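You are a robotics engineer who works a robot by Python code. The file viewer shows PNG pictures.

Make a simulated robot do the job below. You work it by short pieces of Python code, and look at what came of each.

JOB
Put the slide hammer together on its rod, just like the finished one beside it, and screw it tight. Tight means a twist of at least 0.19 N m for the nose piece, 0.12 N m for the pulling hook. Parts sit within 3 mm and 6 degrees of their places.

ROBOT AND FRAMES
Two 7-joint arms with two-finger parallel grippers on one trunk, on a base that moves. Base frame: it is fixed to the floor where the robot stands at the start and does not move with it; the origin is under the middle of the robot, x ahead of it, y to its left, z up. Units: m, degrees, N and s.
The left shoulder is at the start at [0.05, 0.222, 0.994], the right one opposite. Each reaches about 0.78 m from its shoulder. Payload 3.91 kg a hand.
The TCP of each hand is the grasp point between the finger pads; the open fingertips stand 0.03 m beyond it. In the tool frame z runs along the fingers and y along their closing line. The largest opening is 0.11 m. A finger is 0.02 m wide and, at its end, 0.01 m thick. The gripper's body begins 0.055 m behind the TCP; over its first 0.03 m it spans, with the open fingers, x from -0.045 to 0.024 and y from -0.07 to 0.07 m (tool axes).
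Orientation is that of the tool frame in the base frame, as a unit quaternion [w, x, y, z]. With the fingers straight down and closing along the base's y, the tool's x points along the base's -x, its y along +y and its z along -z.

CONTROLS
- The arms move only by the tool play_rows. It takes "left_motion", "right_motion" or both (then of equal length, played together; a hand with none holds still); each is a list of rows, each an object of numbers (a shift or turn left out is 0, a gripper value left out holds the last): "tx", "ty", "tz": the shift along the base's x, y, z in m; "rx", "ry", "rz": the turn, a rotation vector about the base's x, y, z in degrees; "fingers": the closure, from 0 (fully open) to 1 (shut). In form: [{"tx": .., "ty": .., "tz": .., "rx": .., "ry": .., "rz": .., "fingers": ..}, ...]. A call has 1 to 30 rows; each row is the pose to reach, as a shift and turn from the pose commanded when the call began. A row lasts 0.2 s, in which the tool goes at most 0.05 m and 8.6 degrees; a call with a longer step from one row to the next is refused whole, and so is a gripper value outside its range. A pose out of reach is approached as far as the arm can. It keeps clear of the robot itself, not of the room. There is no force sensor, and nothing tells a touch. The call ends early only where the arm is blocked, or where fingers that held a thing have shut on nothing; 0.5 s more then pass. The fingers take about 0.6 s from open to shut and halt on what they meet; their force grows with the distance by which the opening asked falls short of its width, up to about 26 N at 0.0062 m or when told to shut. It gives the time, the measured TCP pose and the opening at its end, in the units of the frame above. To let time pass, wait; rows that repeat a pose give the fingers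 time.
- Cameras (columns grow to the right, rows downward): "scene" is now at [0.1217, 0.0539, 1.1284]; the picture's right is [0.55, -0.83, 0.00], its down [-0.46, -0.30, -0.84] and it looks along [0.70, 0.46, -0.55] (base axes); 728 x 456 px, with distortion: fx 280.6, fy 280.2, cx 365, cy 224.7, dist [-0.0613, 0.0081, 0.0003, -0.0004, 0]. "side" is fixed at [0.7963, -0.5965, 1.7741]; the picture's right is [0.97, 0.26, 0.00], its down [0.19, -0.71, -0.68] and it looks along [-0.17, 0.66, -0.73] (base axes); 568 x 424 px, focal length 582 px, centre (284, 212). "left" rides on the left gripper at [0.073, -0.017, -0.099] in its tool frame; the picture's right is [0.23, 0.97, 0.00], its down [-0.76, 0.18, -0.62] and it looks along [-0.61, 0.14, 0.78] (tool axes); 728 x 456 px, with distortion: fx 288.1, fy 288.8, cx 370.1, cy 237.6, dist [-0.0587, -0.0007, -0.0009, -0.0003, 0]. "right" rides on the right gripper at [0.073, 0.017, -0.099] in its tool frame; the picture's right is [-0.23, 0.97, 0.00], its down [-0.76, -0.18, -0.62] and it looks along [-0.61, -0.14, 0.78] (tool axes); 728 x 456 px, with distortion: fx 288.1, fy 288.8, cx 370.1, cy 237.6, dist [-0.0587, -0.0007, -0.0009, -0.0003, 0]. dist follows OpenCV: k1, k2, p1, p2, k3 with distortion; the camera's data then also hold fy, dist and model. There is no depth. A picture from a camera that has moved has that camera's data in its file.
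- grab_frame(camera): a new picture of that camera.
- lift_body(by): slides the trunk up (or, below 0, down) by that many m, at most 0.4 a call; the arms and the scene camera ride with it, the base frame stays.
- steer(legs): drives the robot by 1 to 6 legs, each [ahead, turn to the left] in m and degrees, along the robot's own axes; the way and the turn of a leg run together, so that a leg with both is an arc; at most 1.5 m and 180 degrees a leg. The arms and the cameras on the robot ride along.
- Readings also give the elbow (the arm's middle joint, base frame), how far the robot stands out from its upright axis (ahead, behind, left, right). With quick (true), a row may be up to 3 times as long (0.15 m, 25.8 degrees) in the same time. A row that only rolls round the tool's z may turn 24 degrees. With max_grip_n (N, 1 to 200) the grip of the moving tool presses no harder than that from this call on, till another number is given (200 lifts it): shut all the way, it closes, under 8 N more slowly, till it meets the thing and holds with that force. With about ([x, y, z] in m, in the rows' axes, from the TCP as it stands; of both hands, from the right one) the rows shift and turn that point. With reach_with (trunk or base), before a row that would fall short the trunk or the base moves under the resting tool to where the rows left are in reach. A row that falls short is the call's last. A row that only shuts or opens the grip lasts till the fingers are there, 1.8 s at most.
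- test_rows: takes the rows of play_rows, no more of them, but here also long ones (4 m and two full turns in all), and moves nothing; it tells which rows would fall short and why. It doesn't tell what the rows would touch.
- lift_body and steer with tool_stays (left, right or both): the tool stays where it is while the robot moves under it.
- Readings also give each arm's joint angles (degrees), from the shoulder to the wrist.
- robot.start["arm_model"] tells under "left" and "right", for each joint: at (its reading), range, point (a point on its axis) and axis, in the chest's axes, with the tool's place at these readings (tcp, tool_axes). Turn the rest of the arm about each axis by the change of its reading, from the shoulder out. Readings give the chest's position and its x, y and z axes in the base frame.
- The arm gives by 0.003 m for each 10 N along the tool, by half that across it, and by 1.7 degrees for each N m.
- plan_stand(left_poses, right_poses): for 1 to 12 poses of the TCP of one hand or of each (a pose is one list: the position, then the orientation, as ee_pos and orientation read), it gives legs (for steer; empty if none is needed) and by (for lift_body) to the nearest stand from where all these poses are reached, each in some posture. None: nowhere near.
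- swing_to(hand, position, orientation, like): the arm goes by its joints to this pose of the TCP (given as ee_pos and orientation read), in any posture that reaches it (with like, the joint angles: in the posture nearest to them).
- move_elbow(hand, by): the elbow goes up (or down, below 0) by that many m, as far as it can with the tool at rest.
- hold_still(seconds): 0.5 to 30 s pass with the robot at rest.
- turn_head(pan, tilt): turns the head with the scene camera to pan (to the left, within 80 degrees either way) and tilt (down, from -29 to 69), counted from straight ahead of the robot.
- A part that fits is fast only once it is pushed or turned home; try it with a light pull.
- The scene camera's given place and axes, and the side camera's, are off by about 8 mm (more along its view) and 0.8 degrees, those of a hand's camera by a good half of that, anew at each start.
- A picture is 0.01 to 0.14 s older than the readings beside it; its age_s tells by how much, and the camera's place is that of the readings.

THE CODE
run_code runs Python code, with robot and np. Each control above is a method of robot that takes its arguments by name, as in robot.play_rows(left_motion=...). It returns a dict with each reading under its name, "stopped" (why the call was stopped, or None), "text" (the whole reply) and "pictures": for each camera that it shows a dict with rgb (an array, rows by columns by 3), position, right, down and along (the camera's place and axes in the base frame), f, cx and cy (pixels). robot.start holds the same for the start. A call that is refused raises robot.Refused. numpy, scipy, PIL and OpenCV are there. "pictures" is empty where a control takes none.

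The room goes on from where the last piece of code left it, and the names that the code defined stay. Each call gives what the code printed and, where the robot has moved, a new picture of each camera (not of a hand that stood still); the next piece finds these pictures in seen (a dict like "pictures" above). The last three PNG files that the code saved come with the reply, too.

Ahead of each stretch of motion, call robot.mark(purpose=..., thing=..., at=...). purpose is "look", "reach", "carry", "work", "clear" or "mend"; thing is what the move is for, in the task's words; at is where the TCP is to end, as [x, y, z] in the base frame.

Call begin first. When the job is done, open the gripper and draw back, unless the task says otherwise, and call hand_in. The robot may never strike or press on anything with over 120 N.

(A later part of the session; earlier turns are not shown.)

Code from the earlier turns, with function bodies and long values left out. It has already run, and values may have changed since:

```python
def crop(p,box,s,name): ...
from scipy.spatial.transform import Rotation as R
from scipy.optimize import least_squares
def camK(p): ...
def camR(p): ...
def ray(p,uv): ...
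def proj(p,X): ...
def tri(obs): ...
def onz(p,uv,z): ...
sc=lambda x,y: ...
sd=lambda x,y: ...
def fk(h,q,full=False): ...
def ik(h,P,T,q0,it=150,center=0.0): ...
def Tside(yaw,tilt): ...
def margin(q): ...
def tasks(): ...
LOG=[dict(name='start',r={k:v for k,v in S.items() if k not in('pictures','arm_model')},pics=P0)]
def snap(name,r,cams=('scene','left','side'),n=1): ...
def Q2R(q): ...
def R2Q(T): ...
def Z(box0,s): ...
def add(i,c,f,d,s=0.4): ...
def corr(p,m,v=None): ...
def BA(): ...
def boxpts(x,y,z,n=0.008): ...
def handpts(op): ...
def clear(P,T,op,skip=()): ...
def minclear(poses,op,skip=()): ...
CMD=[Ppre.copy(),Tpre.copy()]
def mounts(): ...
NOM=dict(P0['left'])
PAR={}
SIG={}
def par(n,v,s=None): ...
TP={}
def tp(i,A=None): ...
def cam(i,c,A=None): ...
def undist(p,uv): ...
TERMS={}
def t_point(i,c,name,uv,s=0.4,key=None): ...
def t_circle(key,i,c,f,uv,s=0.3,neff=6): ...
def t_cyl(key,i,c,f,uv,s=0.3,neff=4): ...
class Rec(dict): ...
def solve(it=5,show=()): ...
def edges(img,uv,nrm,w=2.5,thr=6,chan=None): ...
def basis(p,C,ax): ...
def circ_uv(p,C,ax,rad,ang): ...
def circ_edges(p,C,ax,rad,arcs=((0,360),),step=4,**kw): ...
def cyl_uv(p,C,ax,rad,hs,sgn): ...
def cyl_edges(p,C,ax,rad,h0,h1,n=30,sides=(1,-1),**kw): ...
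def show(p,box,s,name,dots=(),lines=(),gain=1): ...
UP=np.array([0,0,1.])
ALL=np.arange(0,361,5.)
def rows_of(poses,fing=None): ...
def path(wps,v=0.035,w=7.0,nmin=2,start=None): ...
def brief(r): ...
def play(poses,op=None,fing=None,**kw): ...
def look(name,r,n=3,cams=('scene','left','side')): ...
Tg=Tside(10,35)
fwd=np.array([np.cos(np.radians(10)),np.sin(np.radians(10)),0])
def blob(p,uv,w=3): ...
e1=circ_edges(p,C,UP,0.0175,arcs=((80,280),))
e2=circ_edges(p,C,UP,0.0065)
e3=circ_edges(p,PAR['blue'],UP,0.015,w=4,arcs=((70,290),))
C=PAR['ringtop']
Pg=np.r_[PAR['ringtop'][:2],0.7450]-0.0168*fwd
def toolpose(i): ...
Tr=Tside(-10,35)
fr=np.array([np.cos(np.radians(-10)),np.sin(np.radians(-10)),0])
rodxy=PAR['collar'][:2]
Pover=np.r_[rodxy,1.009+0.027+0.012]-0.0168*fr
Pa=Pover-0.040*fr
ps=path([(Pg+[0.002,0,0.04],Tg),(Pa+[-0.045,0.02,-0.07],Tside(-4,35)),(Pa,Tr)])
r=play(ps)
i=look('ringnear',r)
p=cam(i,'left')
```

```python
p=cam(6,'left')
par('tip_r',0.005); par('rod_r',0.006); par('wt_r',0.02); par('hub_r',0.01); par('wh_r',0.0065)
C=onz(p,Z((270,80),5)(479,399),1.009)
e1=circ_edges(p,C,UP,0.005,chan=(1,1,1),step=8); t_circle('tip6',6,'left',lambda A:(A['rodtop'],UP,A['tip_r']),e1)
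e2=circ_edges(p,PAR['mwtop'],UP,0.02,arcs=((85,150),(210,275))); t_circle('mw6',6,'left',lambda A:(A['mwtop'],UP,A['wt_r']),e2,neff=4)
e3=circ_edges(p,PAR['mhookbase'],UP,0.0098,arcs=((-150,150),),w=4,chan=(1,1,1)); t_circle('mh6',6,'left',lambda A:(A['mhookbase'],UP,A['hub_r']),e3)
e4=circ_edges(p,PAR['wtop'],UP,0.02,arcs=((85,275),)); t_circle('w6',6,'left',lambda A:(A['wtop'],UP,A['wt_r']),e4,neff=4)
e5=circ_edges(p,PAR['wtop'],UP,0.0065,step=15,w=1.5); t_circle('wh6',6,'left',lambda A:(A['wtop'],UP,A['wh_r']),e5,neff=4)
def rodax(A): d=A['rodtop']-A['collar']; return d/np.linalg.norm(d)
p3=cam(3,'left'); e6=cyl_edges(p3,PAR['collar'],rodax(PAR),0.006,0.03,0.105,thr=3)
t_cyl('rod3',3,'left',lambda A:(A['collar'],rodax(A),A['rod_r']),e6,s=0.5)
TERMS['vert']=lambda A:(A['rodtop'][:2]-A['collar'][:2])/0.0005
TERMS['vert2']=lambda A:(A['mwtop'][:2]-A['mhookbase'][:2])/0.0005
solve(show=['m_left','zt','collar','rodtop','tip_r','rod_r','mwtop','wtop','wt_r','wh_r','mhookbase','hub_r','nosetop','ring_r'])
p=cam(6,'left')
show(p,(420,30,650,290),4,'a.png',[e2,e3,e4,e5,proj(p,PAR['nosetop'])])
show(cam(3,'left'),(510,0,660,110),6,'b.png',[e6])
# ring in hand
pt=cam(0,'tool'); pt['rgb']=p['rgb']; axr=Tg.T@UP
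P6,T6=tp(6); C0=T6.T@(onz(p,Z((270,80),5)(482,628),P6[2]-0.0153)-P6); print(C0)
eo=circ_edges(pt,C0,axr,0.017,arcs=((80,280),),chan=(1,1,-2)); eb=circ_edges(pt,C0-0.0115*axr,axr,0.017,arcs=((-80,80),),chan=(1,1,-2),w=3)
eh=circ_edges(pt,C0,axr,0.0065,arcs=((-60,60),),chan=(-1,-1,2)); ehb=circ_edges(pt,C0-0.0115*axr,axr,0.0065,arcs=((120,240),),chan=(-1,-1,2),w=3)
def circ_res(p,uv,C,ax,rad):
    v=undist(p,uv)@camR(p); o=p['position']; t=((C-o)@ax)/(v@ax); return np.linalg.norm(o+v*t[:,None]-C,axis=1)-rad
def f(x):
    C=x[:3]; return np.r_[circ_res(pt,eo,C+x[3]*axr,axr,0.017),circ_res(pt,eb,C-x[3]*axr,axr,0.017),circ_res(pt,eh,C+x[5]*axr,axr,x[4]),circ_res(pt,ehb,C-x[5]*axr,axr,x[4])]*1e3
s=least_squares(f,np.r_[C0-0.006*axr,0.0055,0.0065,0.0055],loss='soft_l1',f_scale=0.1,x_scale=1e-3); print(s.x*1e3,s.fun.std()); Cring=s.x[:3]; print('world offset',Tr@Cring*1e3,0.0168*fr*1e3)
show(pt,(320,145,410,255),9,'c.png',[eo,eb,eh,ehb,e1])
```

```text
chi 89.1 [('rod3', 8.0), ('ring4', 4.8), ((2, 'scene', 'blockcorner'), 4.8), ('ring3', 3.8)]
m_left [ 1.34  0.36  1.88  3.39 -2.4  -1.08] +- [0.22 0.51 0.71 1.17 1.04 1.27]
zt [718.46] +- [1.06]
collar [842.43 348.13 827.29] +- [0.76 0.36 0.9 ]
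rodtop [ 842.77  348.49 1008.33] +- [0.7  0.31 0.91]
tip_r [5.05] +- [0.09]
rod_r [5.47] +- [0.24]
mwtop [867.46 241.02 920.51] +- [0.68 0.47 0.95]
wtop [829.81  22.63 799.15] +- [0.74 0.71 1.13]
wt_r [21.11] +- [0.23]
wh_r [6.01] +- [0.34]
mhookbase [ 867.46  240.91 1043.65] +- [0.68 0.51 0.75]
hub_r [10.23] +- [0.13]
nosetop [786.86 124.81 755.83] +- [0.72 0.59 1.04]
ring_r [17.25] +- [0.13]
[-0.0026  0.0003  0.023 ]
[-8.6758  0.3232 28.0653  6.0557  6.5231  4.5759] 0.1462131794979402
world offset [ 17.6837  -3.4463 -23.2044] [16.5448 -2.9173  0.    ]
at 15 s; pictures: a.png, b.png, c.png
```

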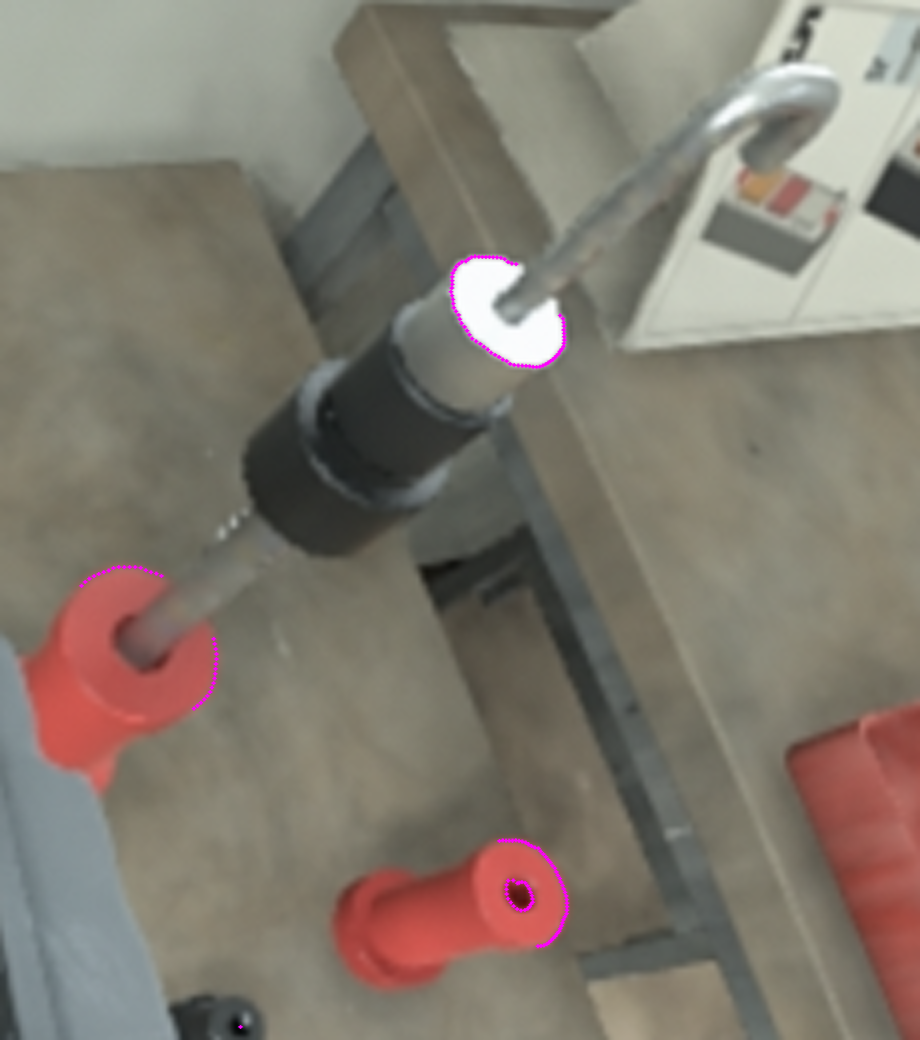

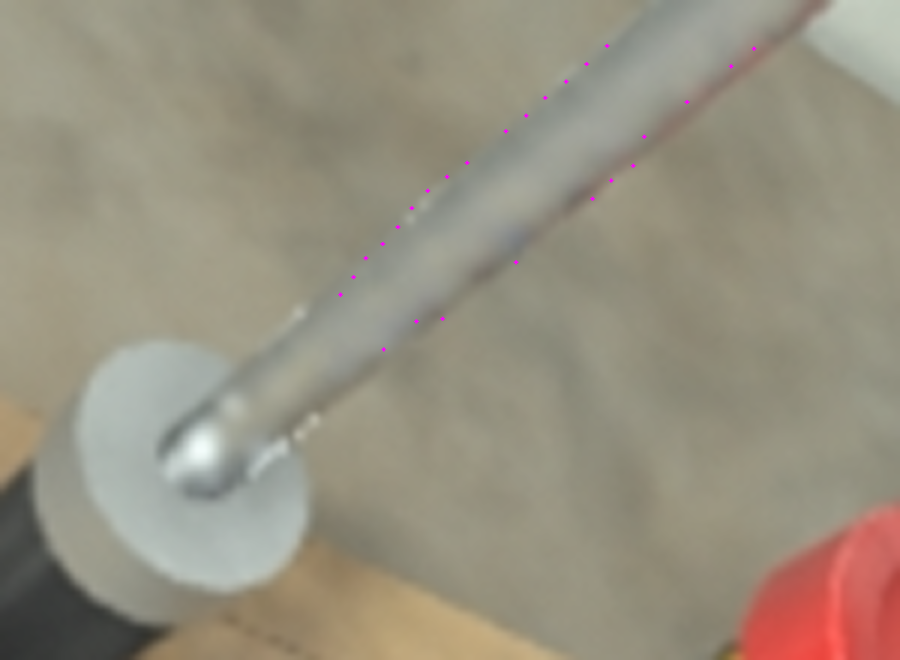

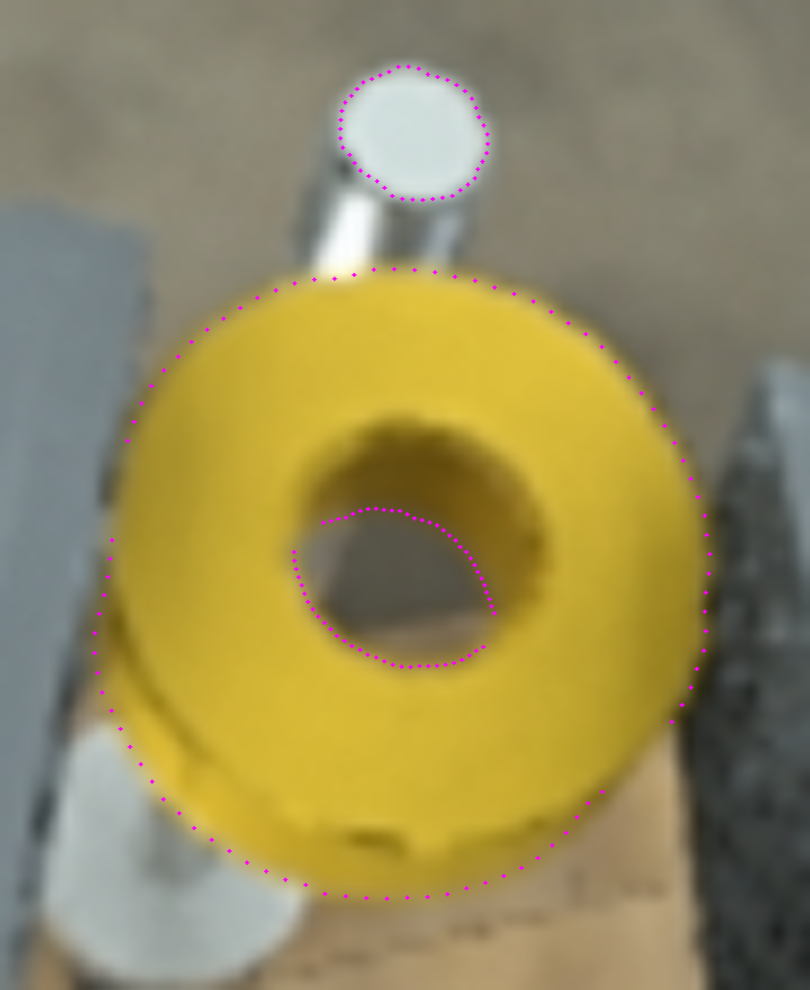

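```python
TERMS.pop('rod3')
def f(x):
    C=x[:3]; return np.r_[np.r_[circ_res(pt,eo,C+x[3]*axr,axr,x[6]),circ_res(pt,eb,C-x[3]*axr,axr,x[6]),circ_res(pt,eh,C+x[5]*axr,axr,x[4]),circ_res(pt,ehb,C-x[5]*axr,axr,x[4])]*1e3,(C@axr+0.0215)*1e3]
s=least_squares(f,np.r_[C0-0.006*axr,0.0055,0.0065,0.0055,0.017],loss='soft_l1',f_scale=0.1,x_scale=1e-3); print(s.x*1e3); Cring=s.x[:3]; print(Tr@Cring*1e3)
solve(show=['collar','rodtop'])
Pt=PAR['rodtop']+[0,0,0.006+0.003]-Tr@Cring
ps=path([(Pt+[0,0,0.010]-0.006*fr,Tr),(Pt,Tr)],v=0.015)
r=play(ps); i=look('ringover',r,n=4)
p=cam(i,'left'); show(p,(310,160,420,290),8,'a.png',lines=[circ_uv(p,PAR['rodtop'],UP,0.005,ALL),circ_uv(p,PAR['collar'],UP,PAR['collar_r'],ALL)])
p=cam(i,'side'); show(p,(400,105,450,175),14,'b.png')
p=cam(i,'scene'); show(p,(330,185,385,245),14,'c.png')
```

```text
[-7.6788  0.1277 26.5031  6.0145  6.4372  4.5043 16.7766]
[ 17.0206  -3.1308 -21.4916]
chi 80.9 [('ring4', 4.8), ((2, 'scene', 'blockcorner'), 4.8), ('ring3', 3.8), ((0, 'side', 'blockbot'), 3.7)]
collar [842.44 348.15 827.28] +- [0.76 0.37 0.9 ]
rodtop [ 842.77  348.48 1008.34] +- [0.7  0.31 0.91]
stopped None t 16.8 pos [0.8264, 0.3523, 1.0387] err mm [ 0.7  0.7 -0.1] rot err [-0.26 -0.11  0.04] open 0.0326 q [25.5, 68.5, -22.3, 111.6, 53.5, -49.4, -155.6] chest [0.2997, 0.0014, 1.191]
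view 7
at 17 s; pictures: scene, left, side, a.png, b.png, c.png
```

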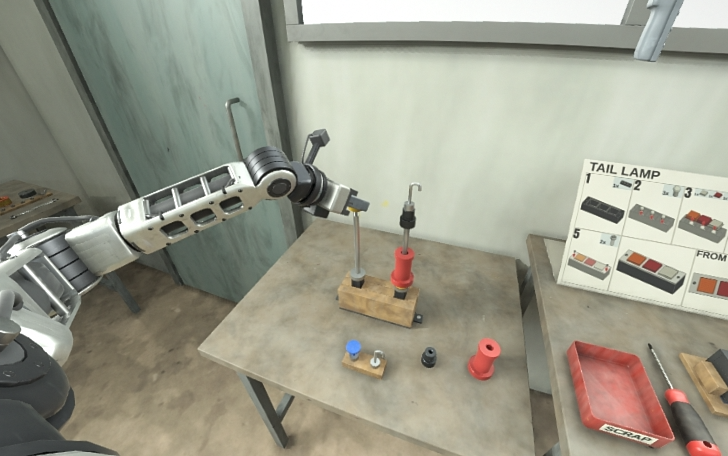

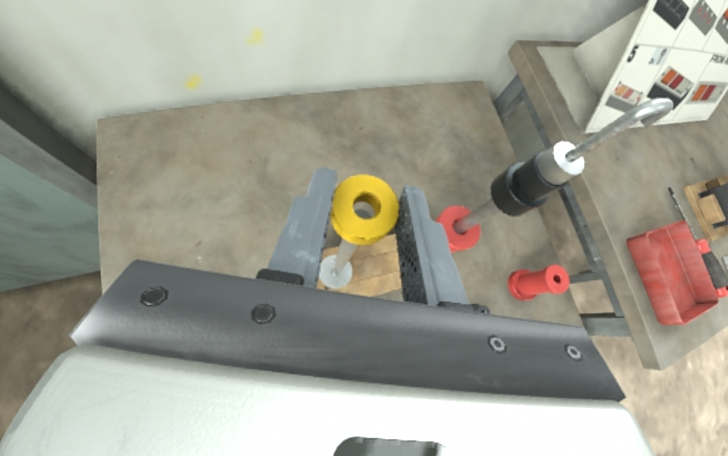

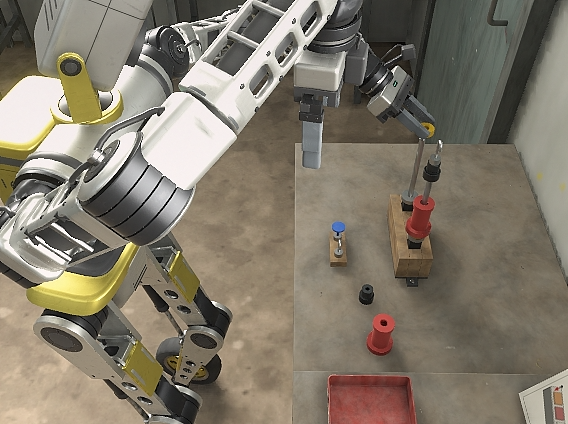

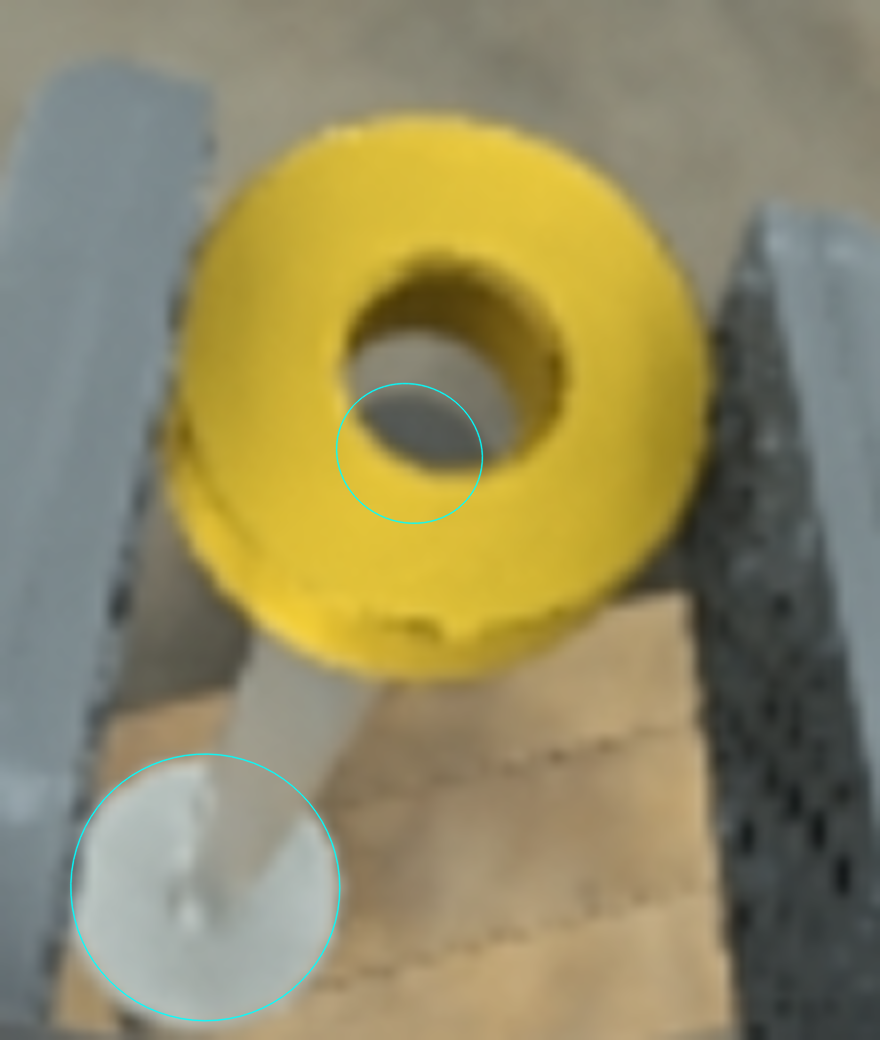

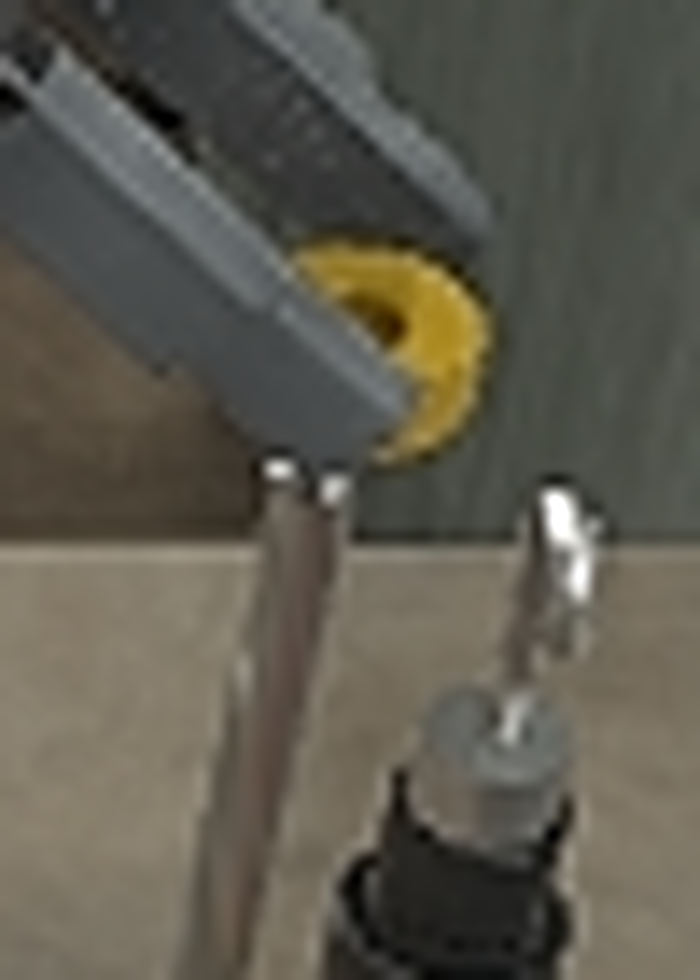

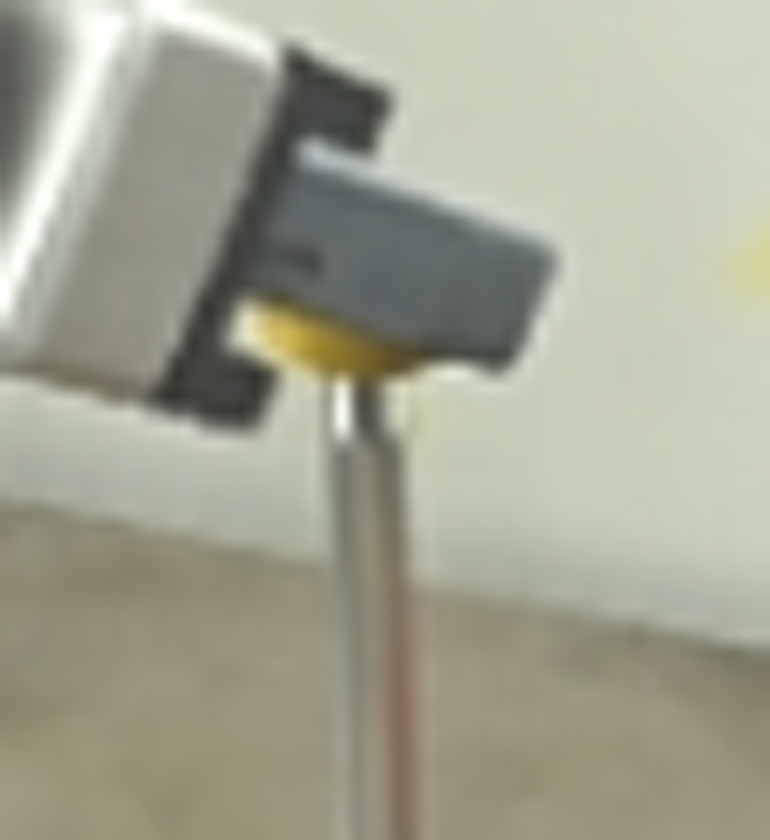

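```python
p=cam(7,'left')
e1=circ_edges(p,PAR['rodtop'],UP,0.005,chan=(-1,-1,-1),arcs=((135,225),),step=8,w=2); t_circle('tip7',7,'left',lambda A:(A['rodtop'],UP,A['tip_r']),e1,neff=2,s=0.5)
e2=circ_edges(p,PAR['collar'],UP,0.019,arcs=((60,150),(210,300))); t_circle('col7',7,'left',lambda A:(A['collar'],UP,A['collar_r']),e2,neff=4)
e3=circ_edges(p,PAR['mhookbase'],UP,0.01,arcs=((-150,150),),w=3,chan=(1,1,1)); t_circle('mh7',7,'left',lambda A:(A['mhookbase'],UP,A['hub_r']),e3)
e4=circ_edges(p,PAR['wtop'],UP,0.021,arcs=((85,275),)); t_circle('w7',7,'left',lambda A:(A['wtop'],UP,A['wt_r']),e4,neff=4)
e5=circ_edges(p,PAR['wtop'],UP,0.0065,step=15,w=1.5); t_circle('wh7',7,'left',lambda A:(A['wtop'],UP,A['wh_r']),e5,neff=4)
solve(show=['collar','rodtop','v6_left','v7_left'])
P7,T7=tp(7); d=PAR['rodtop']-(P7+T7@Cring); print('rod - ring',d*1e3)
if np.linalg.norm(d[:2])<0.001:
    r=play(path([(CMD[0]+np.r_[d[:2],-0.002],Tr),(CMD[0]+np.r_[d[:2],-0.016],Tr)],v=0.004)); i=look('ringon',r,n=4)
    p=cam(i,'left'); show(p,(310,160,420,290),8,'a.png',[eo,eb],lines=[circ_uv(p,PAR['rodtop'],UP,0.005,ALL),circ_uv(p,PAR['collar'],UP,PAR['collar_r'],ALL)])
    p=cam(i,'side'); show(p,(400,105,450,175),14,'b.png')
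```

```text
chi 95.7 [('ring3', 5.1), ((2, 'scene', 'blockcorner'), 4.9), ('ring4', 4.9), ('wh6', 4.0)]
collar [841.96 348.34 827.73] +- [0.63 0.27 0.85]
rodtop [ 842.12  348.45 1009.15] +- [0.63 0.28 0.83]
v6_left [-0.48 -0.35  0.14 -0.93 -0.16  0.14] +- [0.23 0.23 0.24 0.66 0.73 0.7 ]
v7_left [ 0.31  0.17 -0.3   0.7   0.2  -0.06] +- [0.23 0.24 0.24 0.66 0.72 0.71]
rod - ring [-1.232  -0.1905 -7.9001]
at 17 s; pictures: none, as the robot has not moved
```

```python
d=np.array([-0.001,-0.0002])
r=play(path([(CMD[0]+np.r_[d[:2],-0.0015],Tr),(CMD[0]+np.r_[d[:2],-0.015],Tr)],v=0.004)); i=look('ringon',r,n=4)
p=cam(i,'left'); show(p,(310,160,420,290),8,'a.png',[eo,eb],lines=[circ_uv(p,PAR['rodtop'],UP,0.005,ALL),circ_uv(p,PAR['collar'],UP,PAR['collar_r'],ALL)])
p=cam(i,'side'); show(p,(400,105,450,175),14,'b.png')
```

```text
stopped None t 18.3 pos [0.8256, 0.3515, 1.024] err mm [0.9 0.1 0.2] rot err [-0.26 -0.11  0.04] open 0.0326 q [23.5, 68.4, -22.7, 111.3, 51.9, -47.2, -154.9] chest [0.2997, 0.0014, 1.191]
view 8
at 18 s; pictures: scene, left, side, a.png, b.png
```

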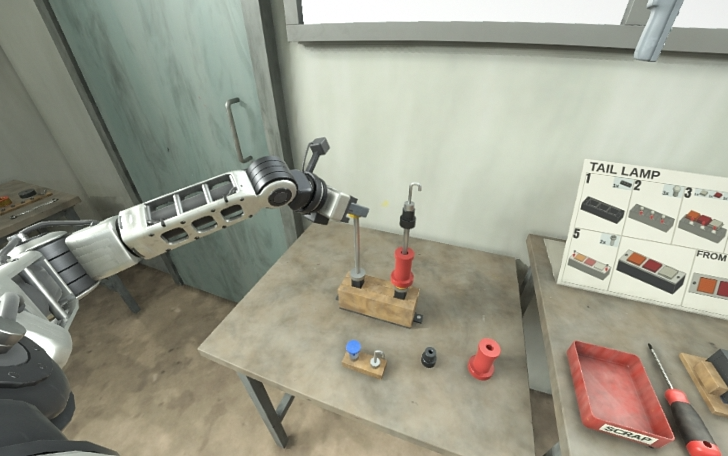

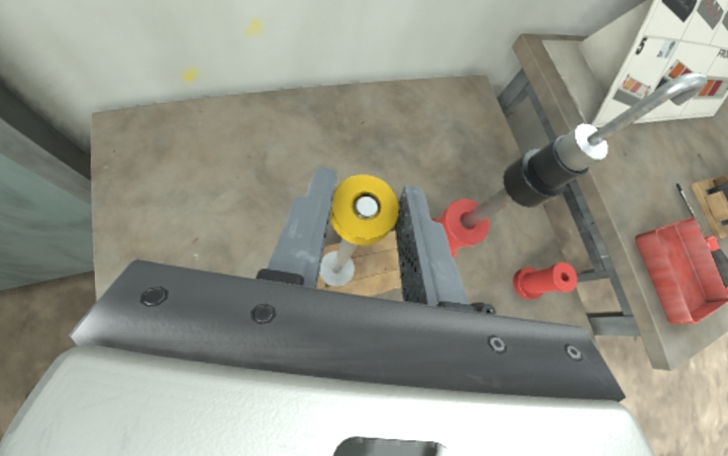

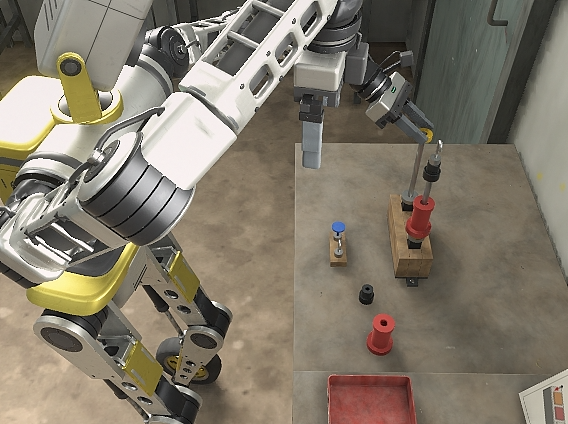

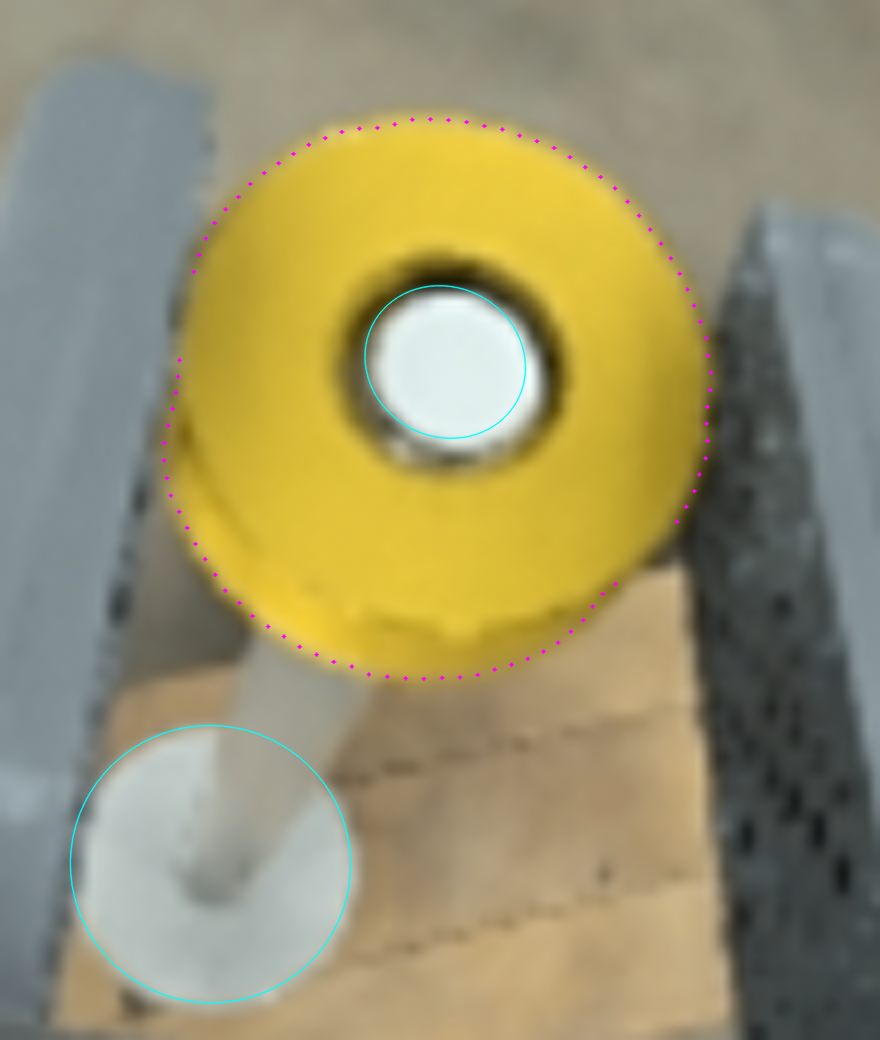

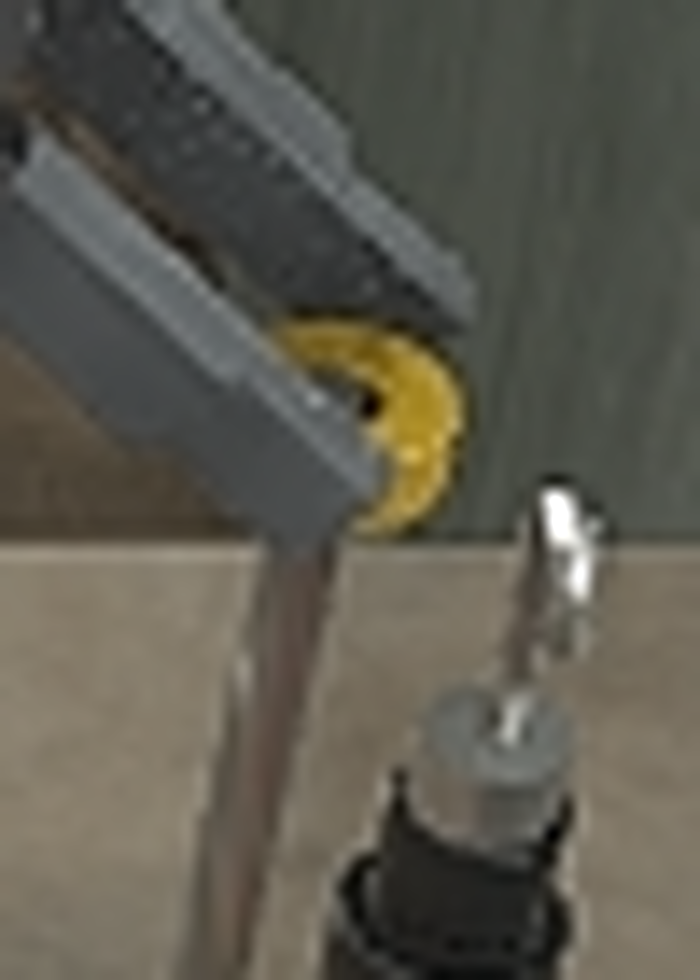

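```python
p=cam(8,'left')
e1=circ_edges(p,PAR['rodtop'],UP,0.005,chan=(1,1,1),step=8,w=3); t_circle('tip8',8,'left',lambda A:(A['rodtop'],UP,A['tip_r']),e1)
e2=circ_edges(p,PAR['collar'],UP,0.019,arcs=((60,150),(210,300))); t_circle('col8',8,'left',lambda A:(A['collar'],UP,A['collar_r']),e2,neff=4)
e3=circ_edges(p,PAR['mhookbase'],UP,0.01,arcs=((-150,150),),w=3,chan=(1,1,1)); t_circle('mh8',8,'left',lambda A:(A['mhookbase'],UP,A['hub_r']),e3)
for j in range(3,9): SIG['v%d_left'%j][:3]=0.0004
solve(show=['collar','rodtop','v6_left','v7_left','v8_left'])
Pb=np.r_[CMD[0][:2]+[0,-0.0001],0.8552]
ps=path([(Pb,Tr)],v=0.016); print(len(ps),minclear(ps,0.034)); t=robot.test_rows(left_motion=rows_of(ps))['text']; print(t)
if t.startswith('every'):
    r=play(ps); i=look('ringdown',r)
    p=cam(i,'left'); show(p,(290,100,490,290),5,'a.png',[eo,eb],lines=[circ_uv(p,PAR['collar'],UP,PAR['collar_r'],ALL)])
    p=cam(i,'side'); show(p,(380,165,440,225),14,'b.png')
    p=cam(i,'scene'); show(p,(330,245,390,300),14,'c.png')
```

```text
chi 104.6 [((2, 'scene', 'blockcorner'), 4.9), ('ring4', 4.9), ('ring3', 4.8), ('wh6', 4.4)]
collar [841.95 348.1  827.67] +- [0.63 0.26 0.88]
rodtop [ 842.    348.25 1008.97] +- [0.63 0.27 0.83]
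v6_left [-0.71 -0.51  0.15 -0.88 -0.2   0.27] +- [0.26 0.24 0.28 0.66 0.73 0.69]
v7_left [ 0.26 -0.04 -0.43  0.59  0.23 -0.27] +- [0.25 0.27 0.27 0.65 0.7  0.7 ]
v8_left [ 0.3   0.49  0.1   0.18 -0.    0.17] +- [0.24 0.24 0.26 0.71 0.73 0.74]
13 {'table': 0.11, 'rod': 0.011, 'collar': -0.0, 'mw': 0.055, 'mtop': 0.066, 'mhook': 0.078, 'hook': 0.095, 'blue': 0.08, 'block': 0.037}
every row is in reach
stopped None t 21.1 pos [0.8231, 0.3512, 0.8548] err mm [-1.6 -0.1 -0.4] rot err [-0.17 -0.22  0.1 ] open 0.0326 q [15.1, 58.2, -35.3, 95.1, 32.3, -25.2, -149.8] chest [0.2996, 0.0013, 1.1911]
view 9
at 21 s; pictures: scene, left, side, a.png, b.png, c.png
```

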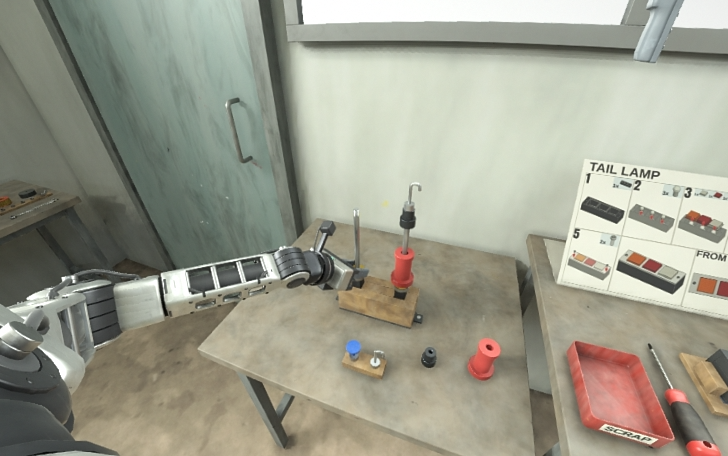

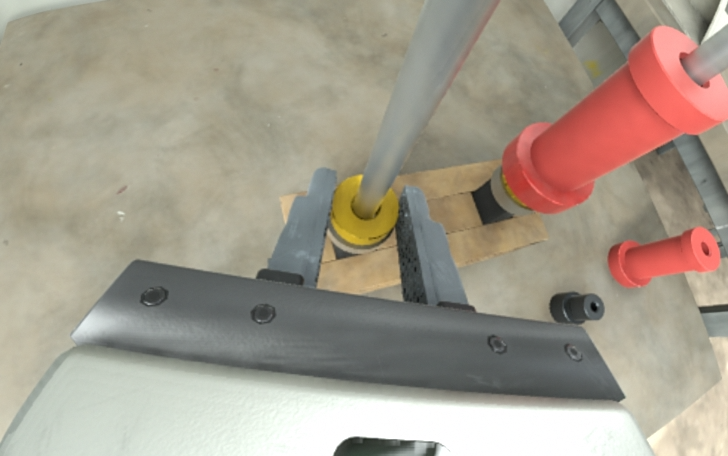

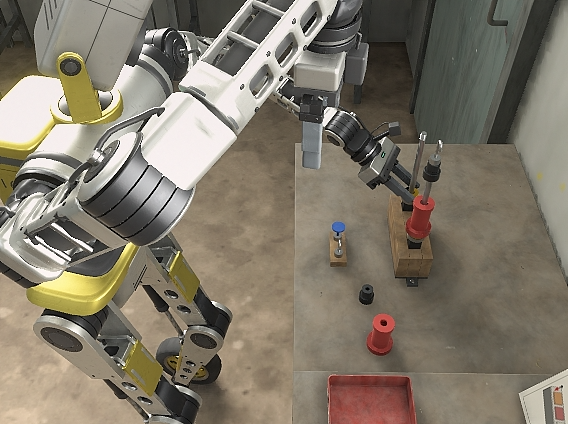

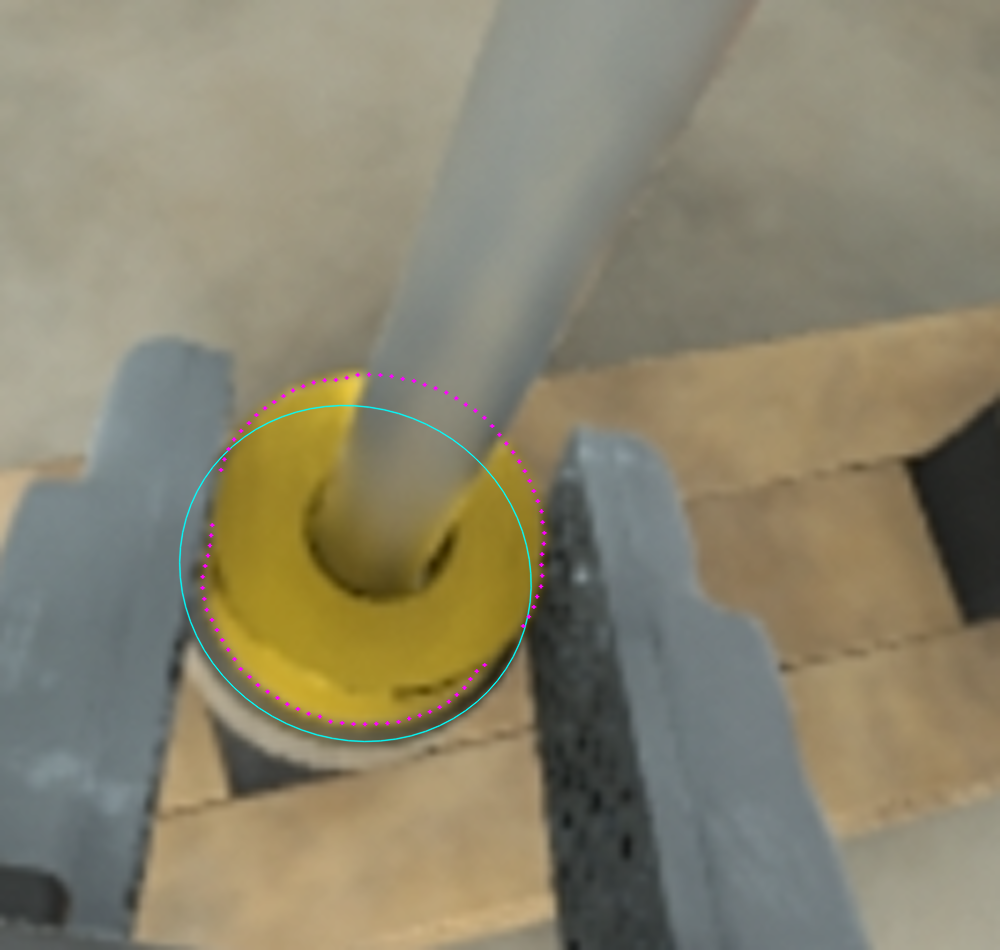

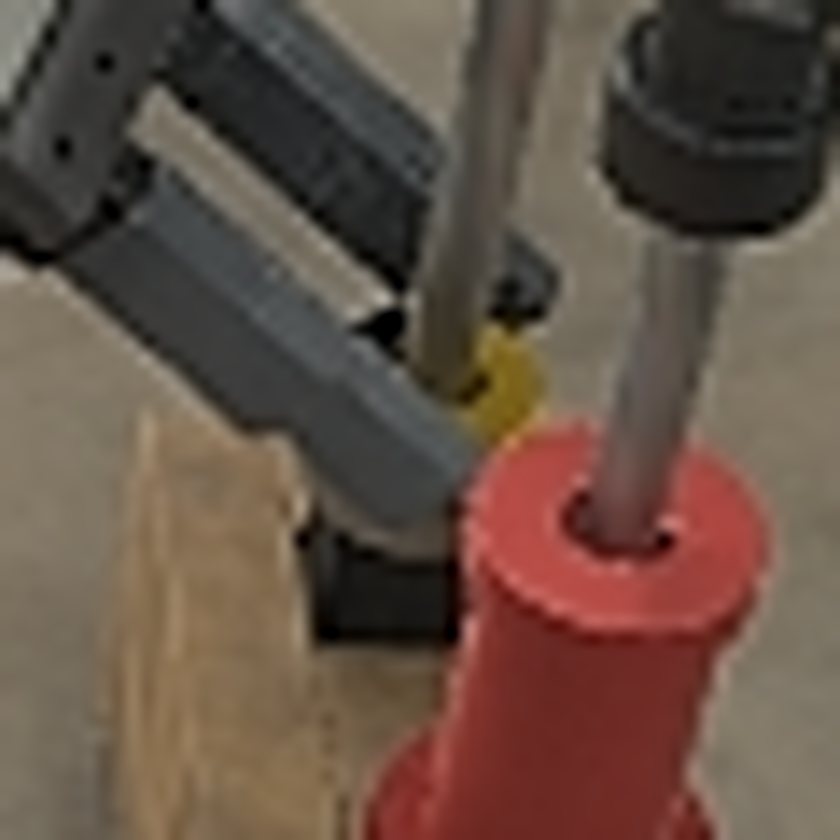

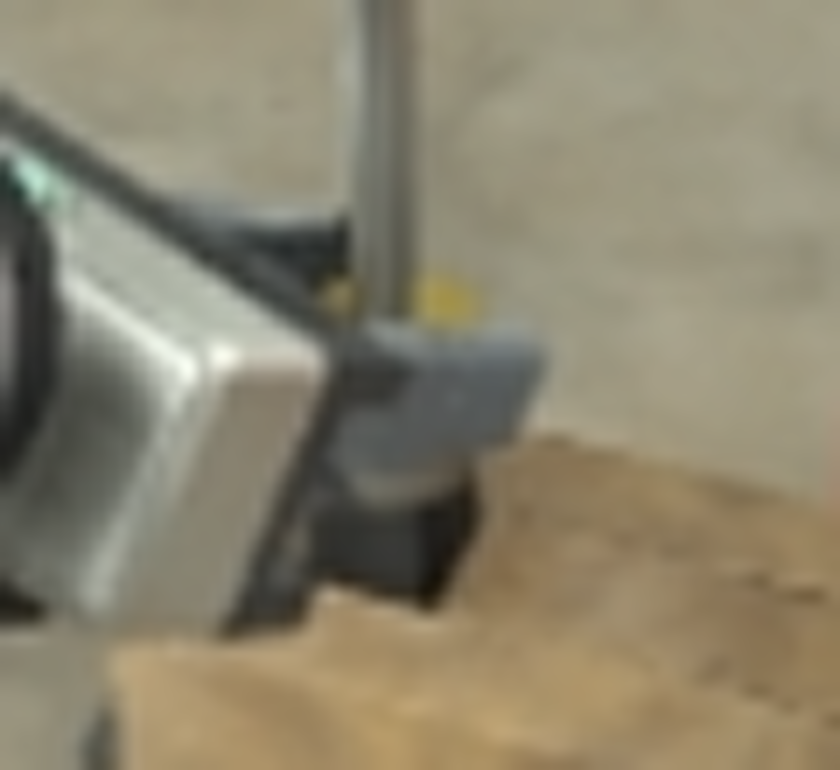

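```python
p=cam(9,'left')
e1=cyl_edges(p,PAR['collar'],UP,0.006,0.035,0.105,thr=2,w=3,chan=(-1,0,1)); t_cyl('rod9',9,'left',lambda A:(A['collar'],rodax(A),A['rod_r']),e1,s=0.8)
e2=circ_edges(p,PAR['mwtop'],UP,0.021,arcs=((-120,120),),thr=3); t_circle('mw9',9,'left',lambda A:(A['mwtop'],UP,A['wt_r']),e2,neff=4,s=0.6)
e4=circ_edges(p,PAR['wtop'],UP,0.021,arcs=((85,275),)); t_circle('w9',9,'left',lambda A:(A['wtop'],UP,A['wt_r']),e4,neff=4)
par('wb_r',0.018); par('wf_r',0.026)
e5=cyl_edges(p,PAR['wtop'],UP,0.018,-0.04,-0.018,w=3); t_cyl('wb9',9,'left',lambda A:(A['wtop'],UP,A['wb_r']),e5)
e6=cyl_edges(p,PAR['mwtop'],UP,0.018,-0.04,-0.022,w=3); t_cyl('mwb9',9,'left',lambda A:(A['mwtop'],UP,A['wb_r']),e6)
e7=circ_edges(p,np.r_[PAR['wtop'][:2],PAR['zt']],UP,0.026,arcs=((-80,80),),w=3); t_circle('wf9',9,'left',lambda A:(np.r_[A['wtop'][:2],A['zt']+0.0003],UP,A['wf_r']),e7,neff=4)
solve(show=['zt','collar','rodtop','rod_r','mwtop','wtop','wt_r','wb_r','wf_r','v9_left'])
def lathe(p,C,prof,ax=UP): return [circ_uv(p,C+ax*h,ax,r_,ALL) for h,r_ in prof]
p=cam(9,'left'); wt,wb,wf=PAR['wt_r'][0],PAR['wb_r'][0],PAR['wf_r'][0]
WP=[(0,wt),(-0.011,wt),(-0.067,wb),(-0.067,wf),(-0.081,wf)]
NP=[(0,0.004),(0,0.0115),(-0.021,0.0115),(-0.021,0.015),(-0.037,0.015)]
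show(p,(470,10,728,340),4,'a.png',[e2,e4,e5,e6,e7],lathe(p,PAR['mwtop'],WP)+lathe(p,PAR['wtop'],WP)+lathe(p,PAR['nosetop'],NP))
p=cam(8,'left'); show(p,(490,60,720,220),5,'b.png',[],lathe(p,PAR['mhookbase']-UP*0.012,NP)+lathe(p,PAR['mhookbase'],[(0,0.01),(-0.012,0.01)]),gain=1.5)
show(p,(490,60,720,220),5,'c.png',gain=1.6)
```

```text
chi 112.3 [('wh6', 5.3), ('ring3', 5.2), ((2, 'scene', 'blockcorner'), 5.0), ('ring4', 4.9)]
zt [718.56] +- [0.96]
collar [841.75 348.23 827.88] +- [0.59 0.24 0.81]
rodtop [ 841.83  348.28 1009.18] +- [0.59 0.26 0.78]
rod_r [5.99] +- [0.18]
mwtop [866.14 241.05 921.64] +- [0.56 0.39 0.7 ]
wtop [828.97  23.03 800.52] +- [0.59 0.57 0.86]
wt_r [21.17] +- [0.14]
wb_r [17.82] +- [0.1]
wf_r [25.56] +- [0.64]
v9_left [ 0.25 -0.02 -0.15  0.36  0.15  0.19] +- [0.23 0.22 0.25 0.68 0.76 0.69]
at 21 s; pictures: a.png, b.png, c.png
```

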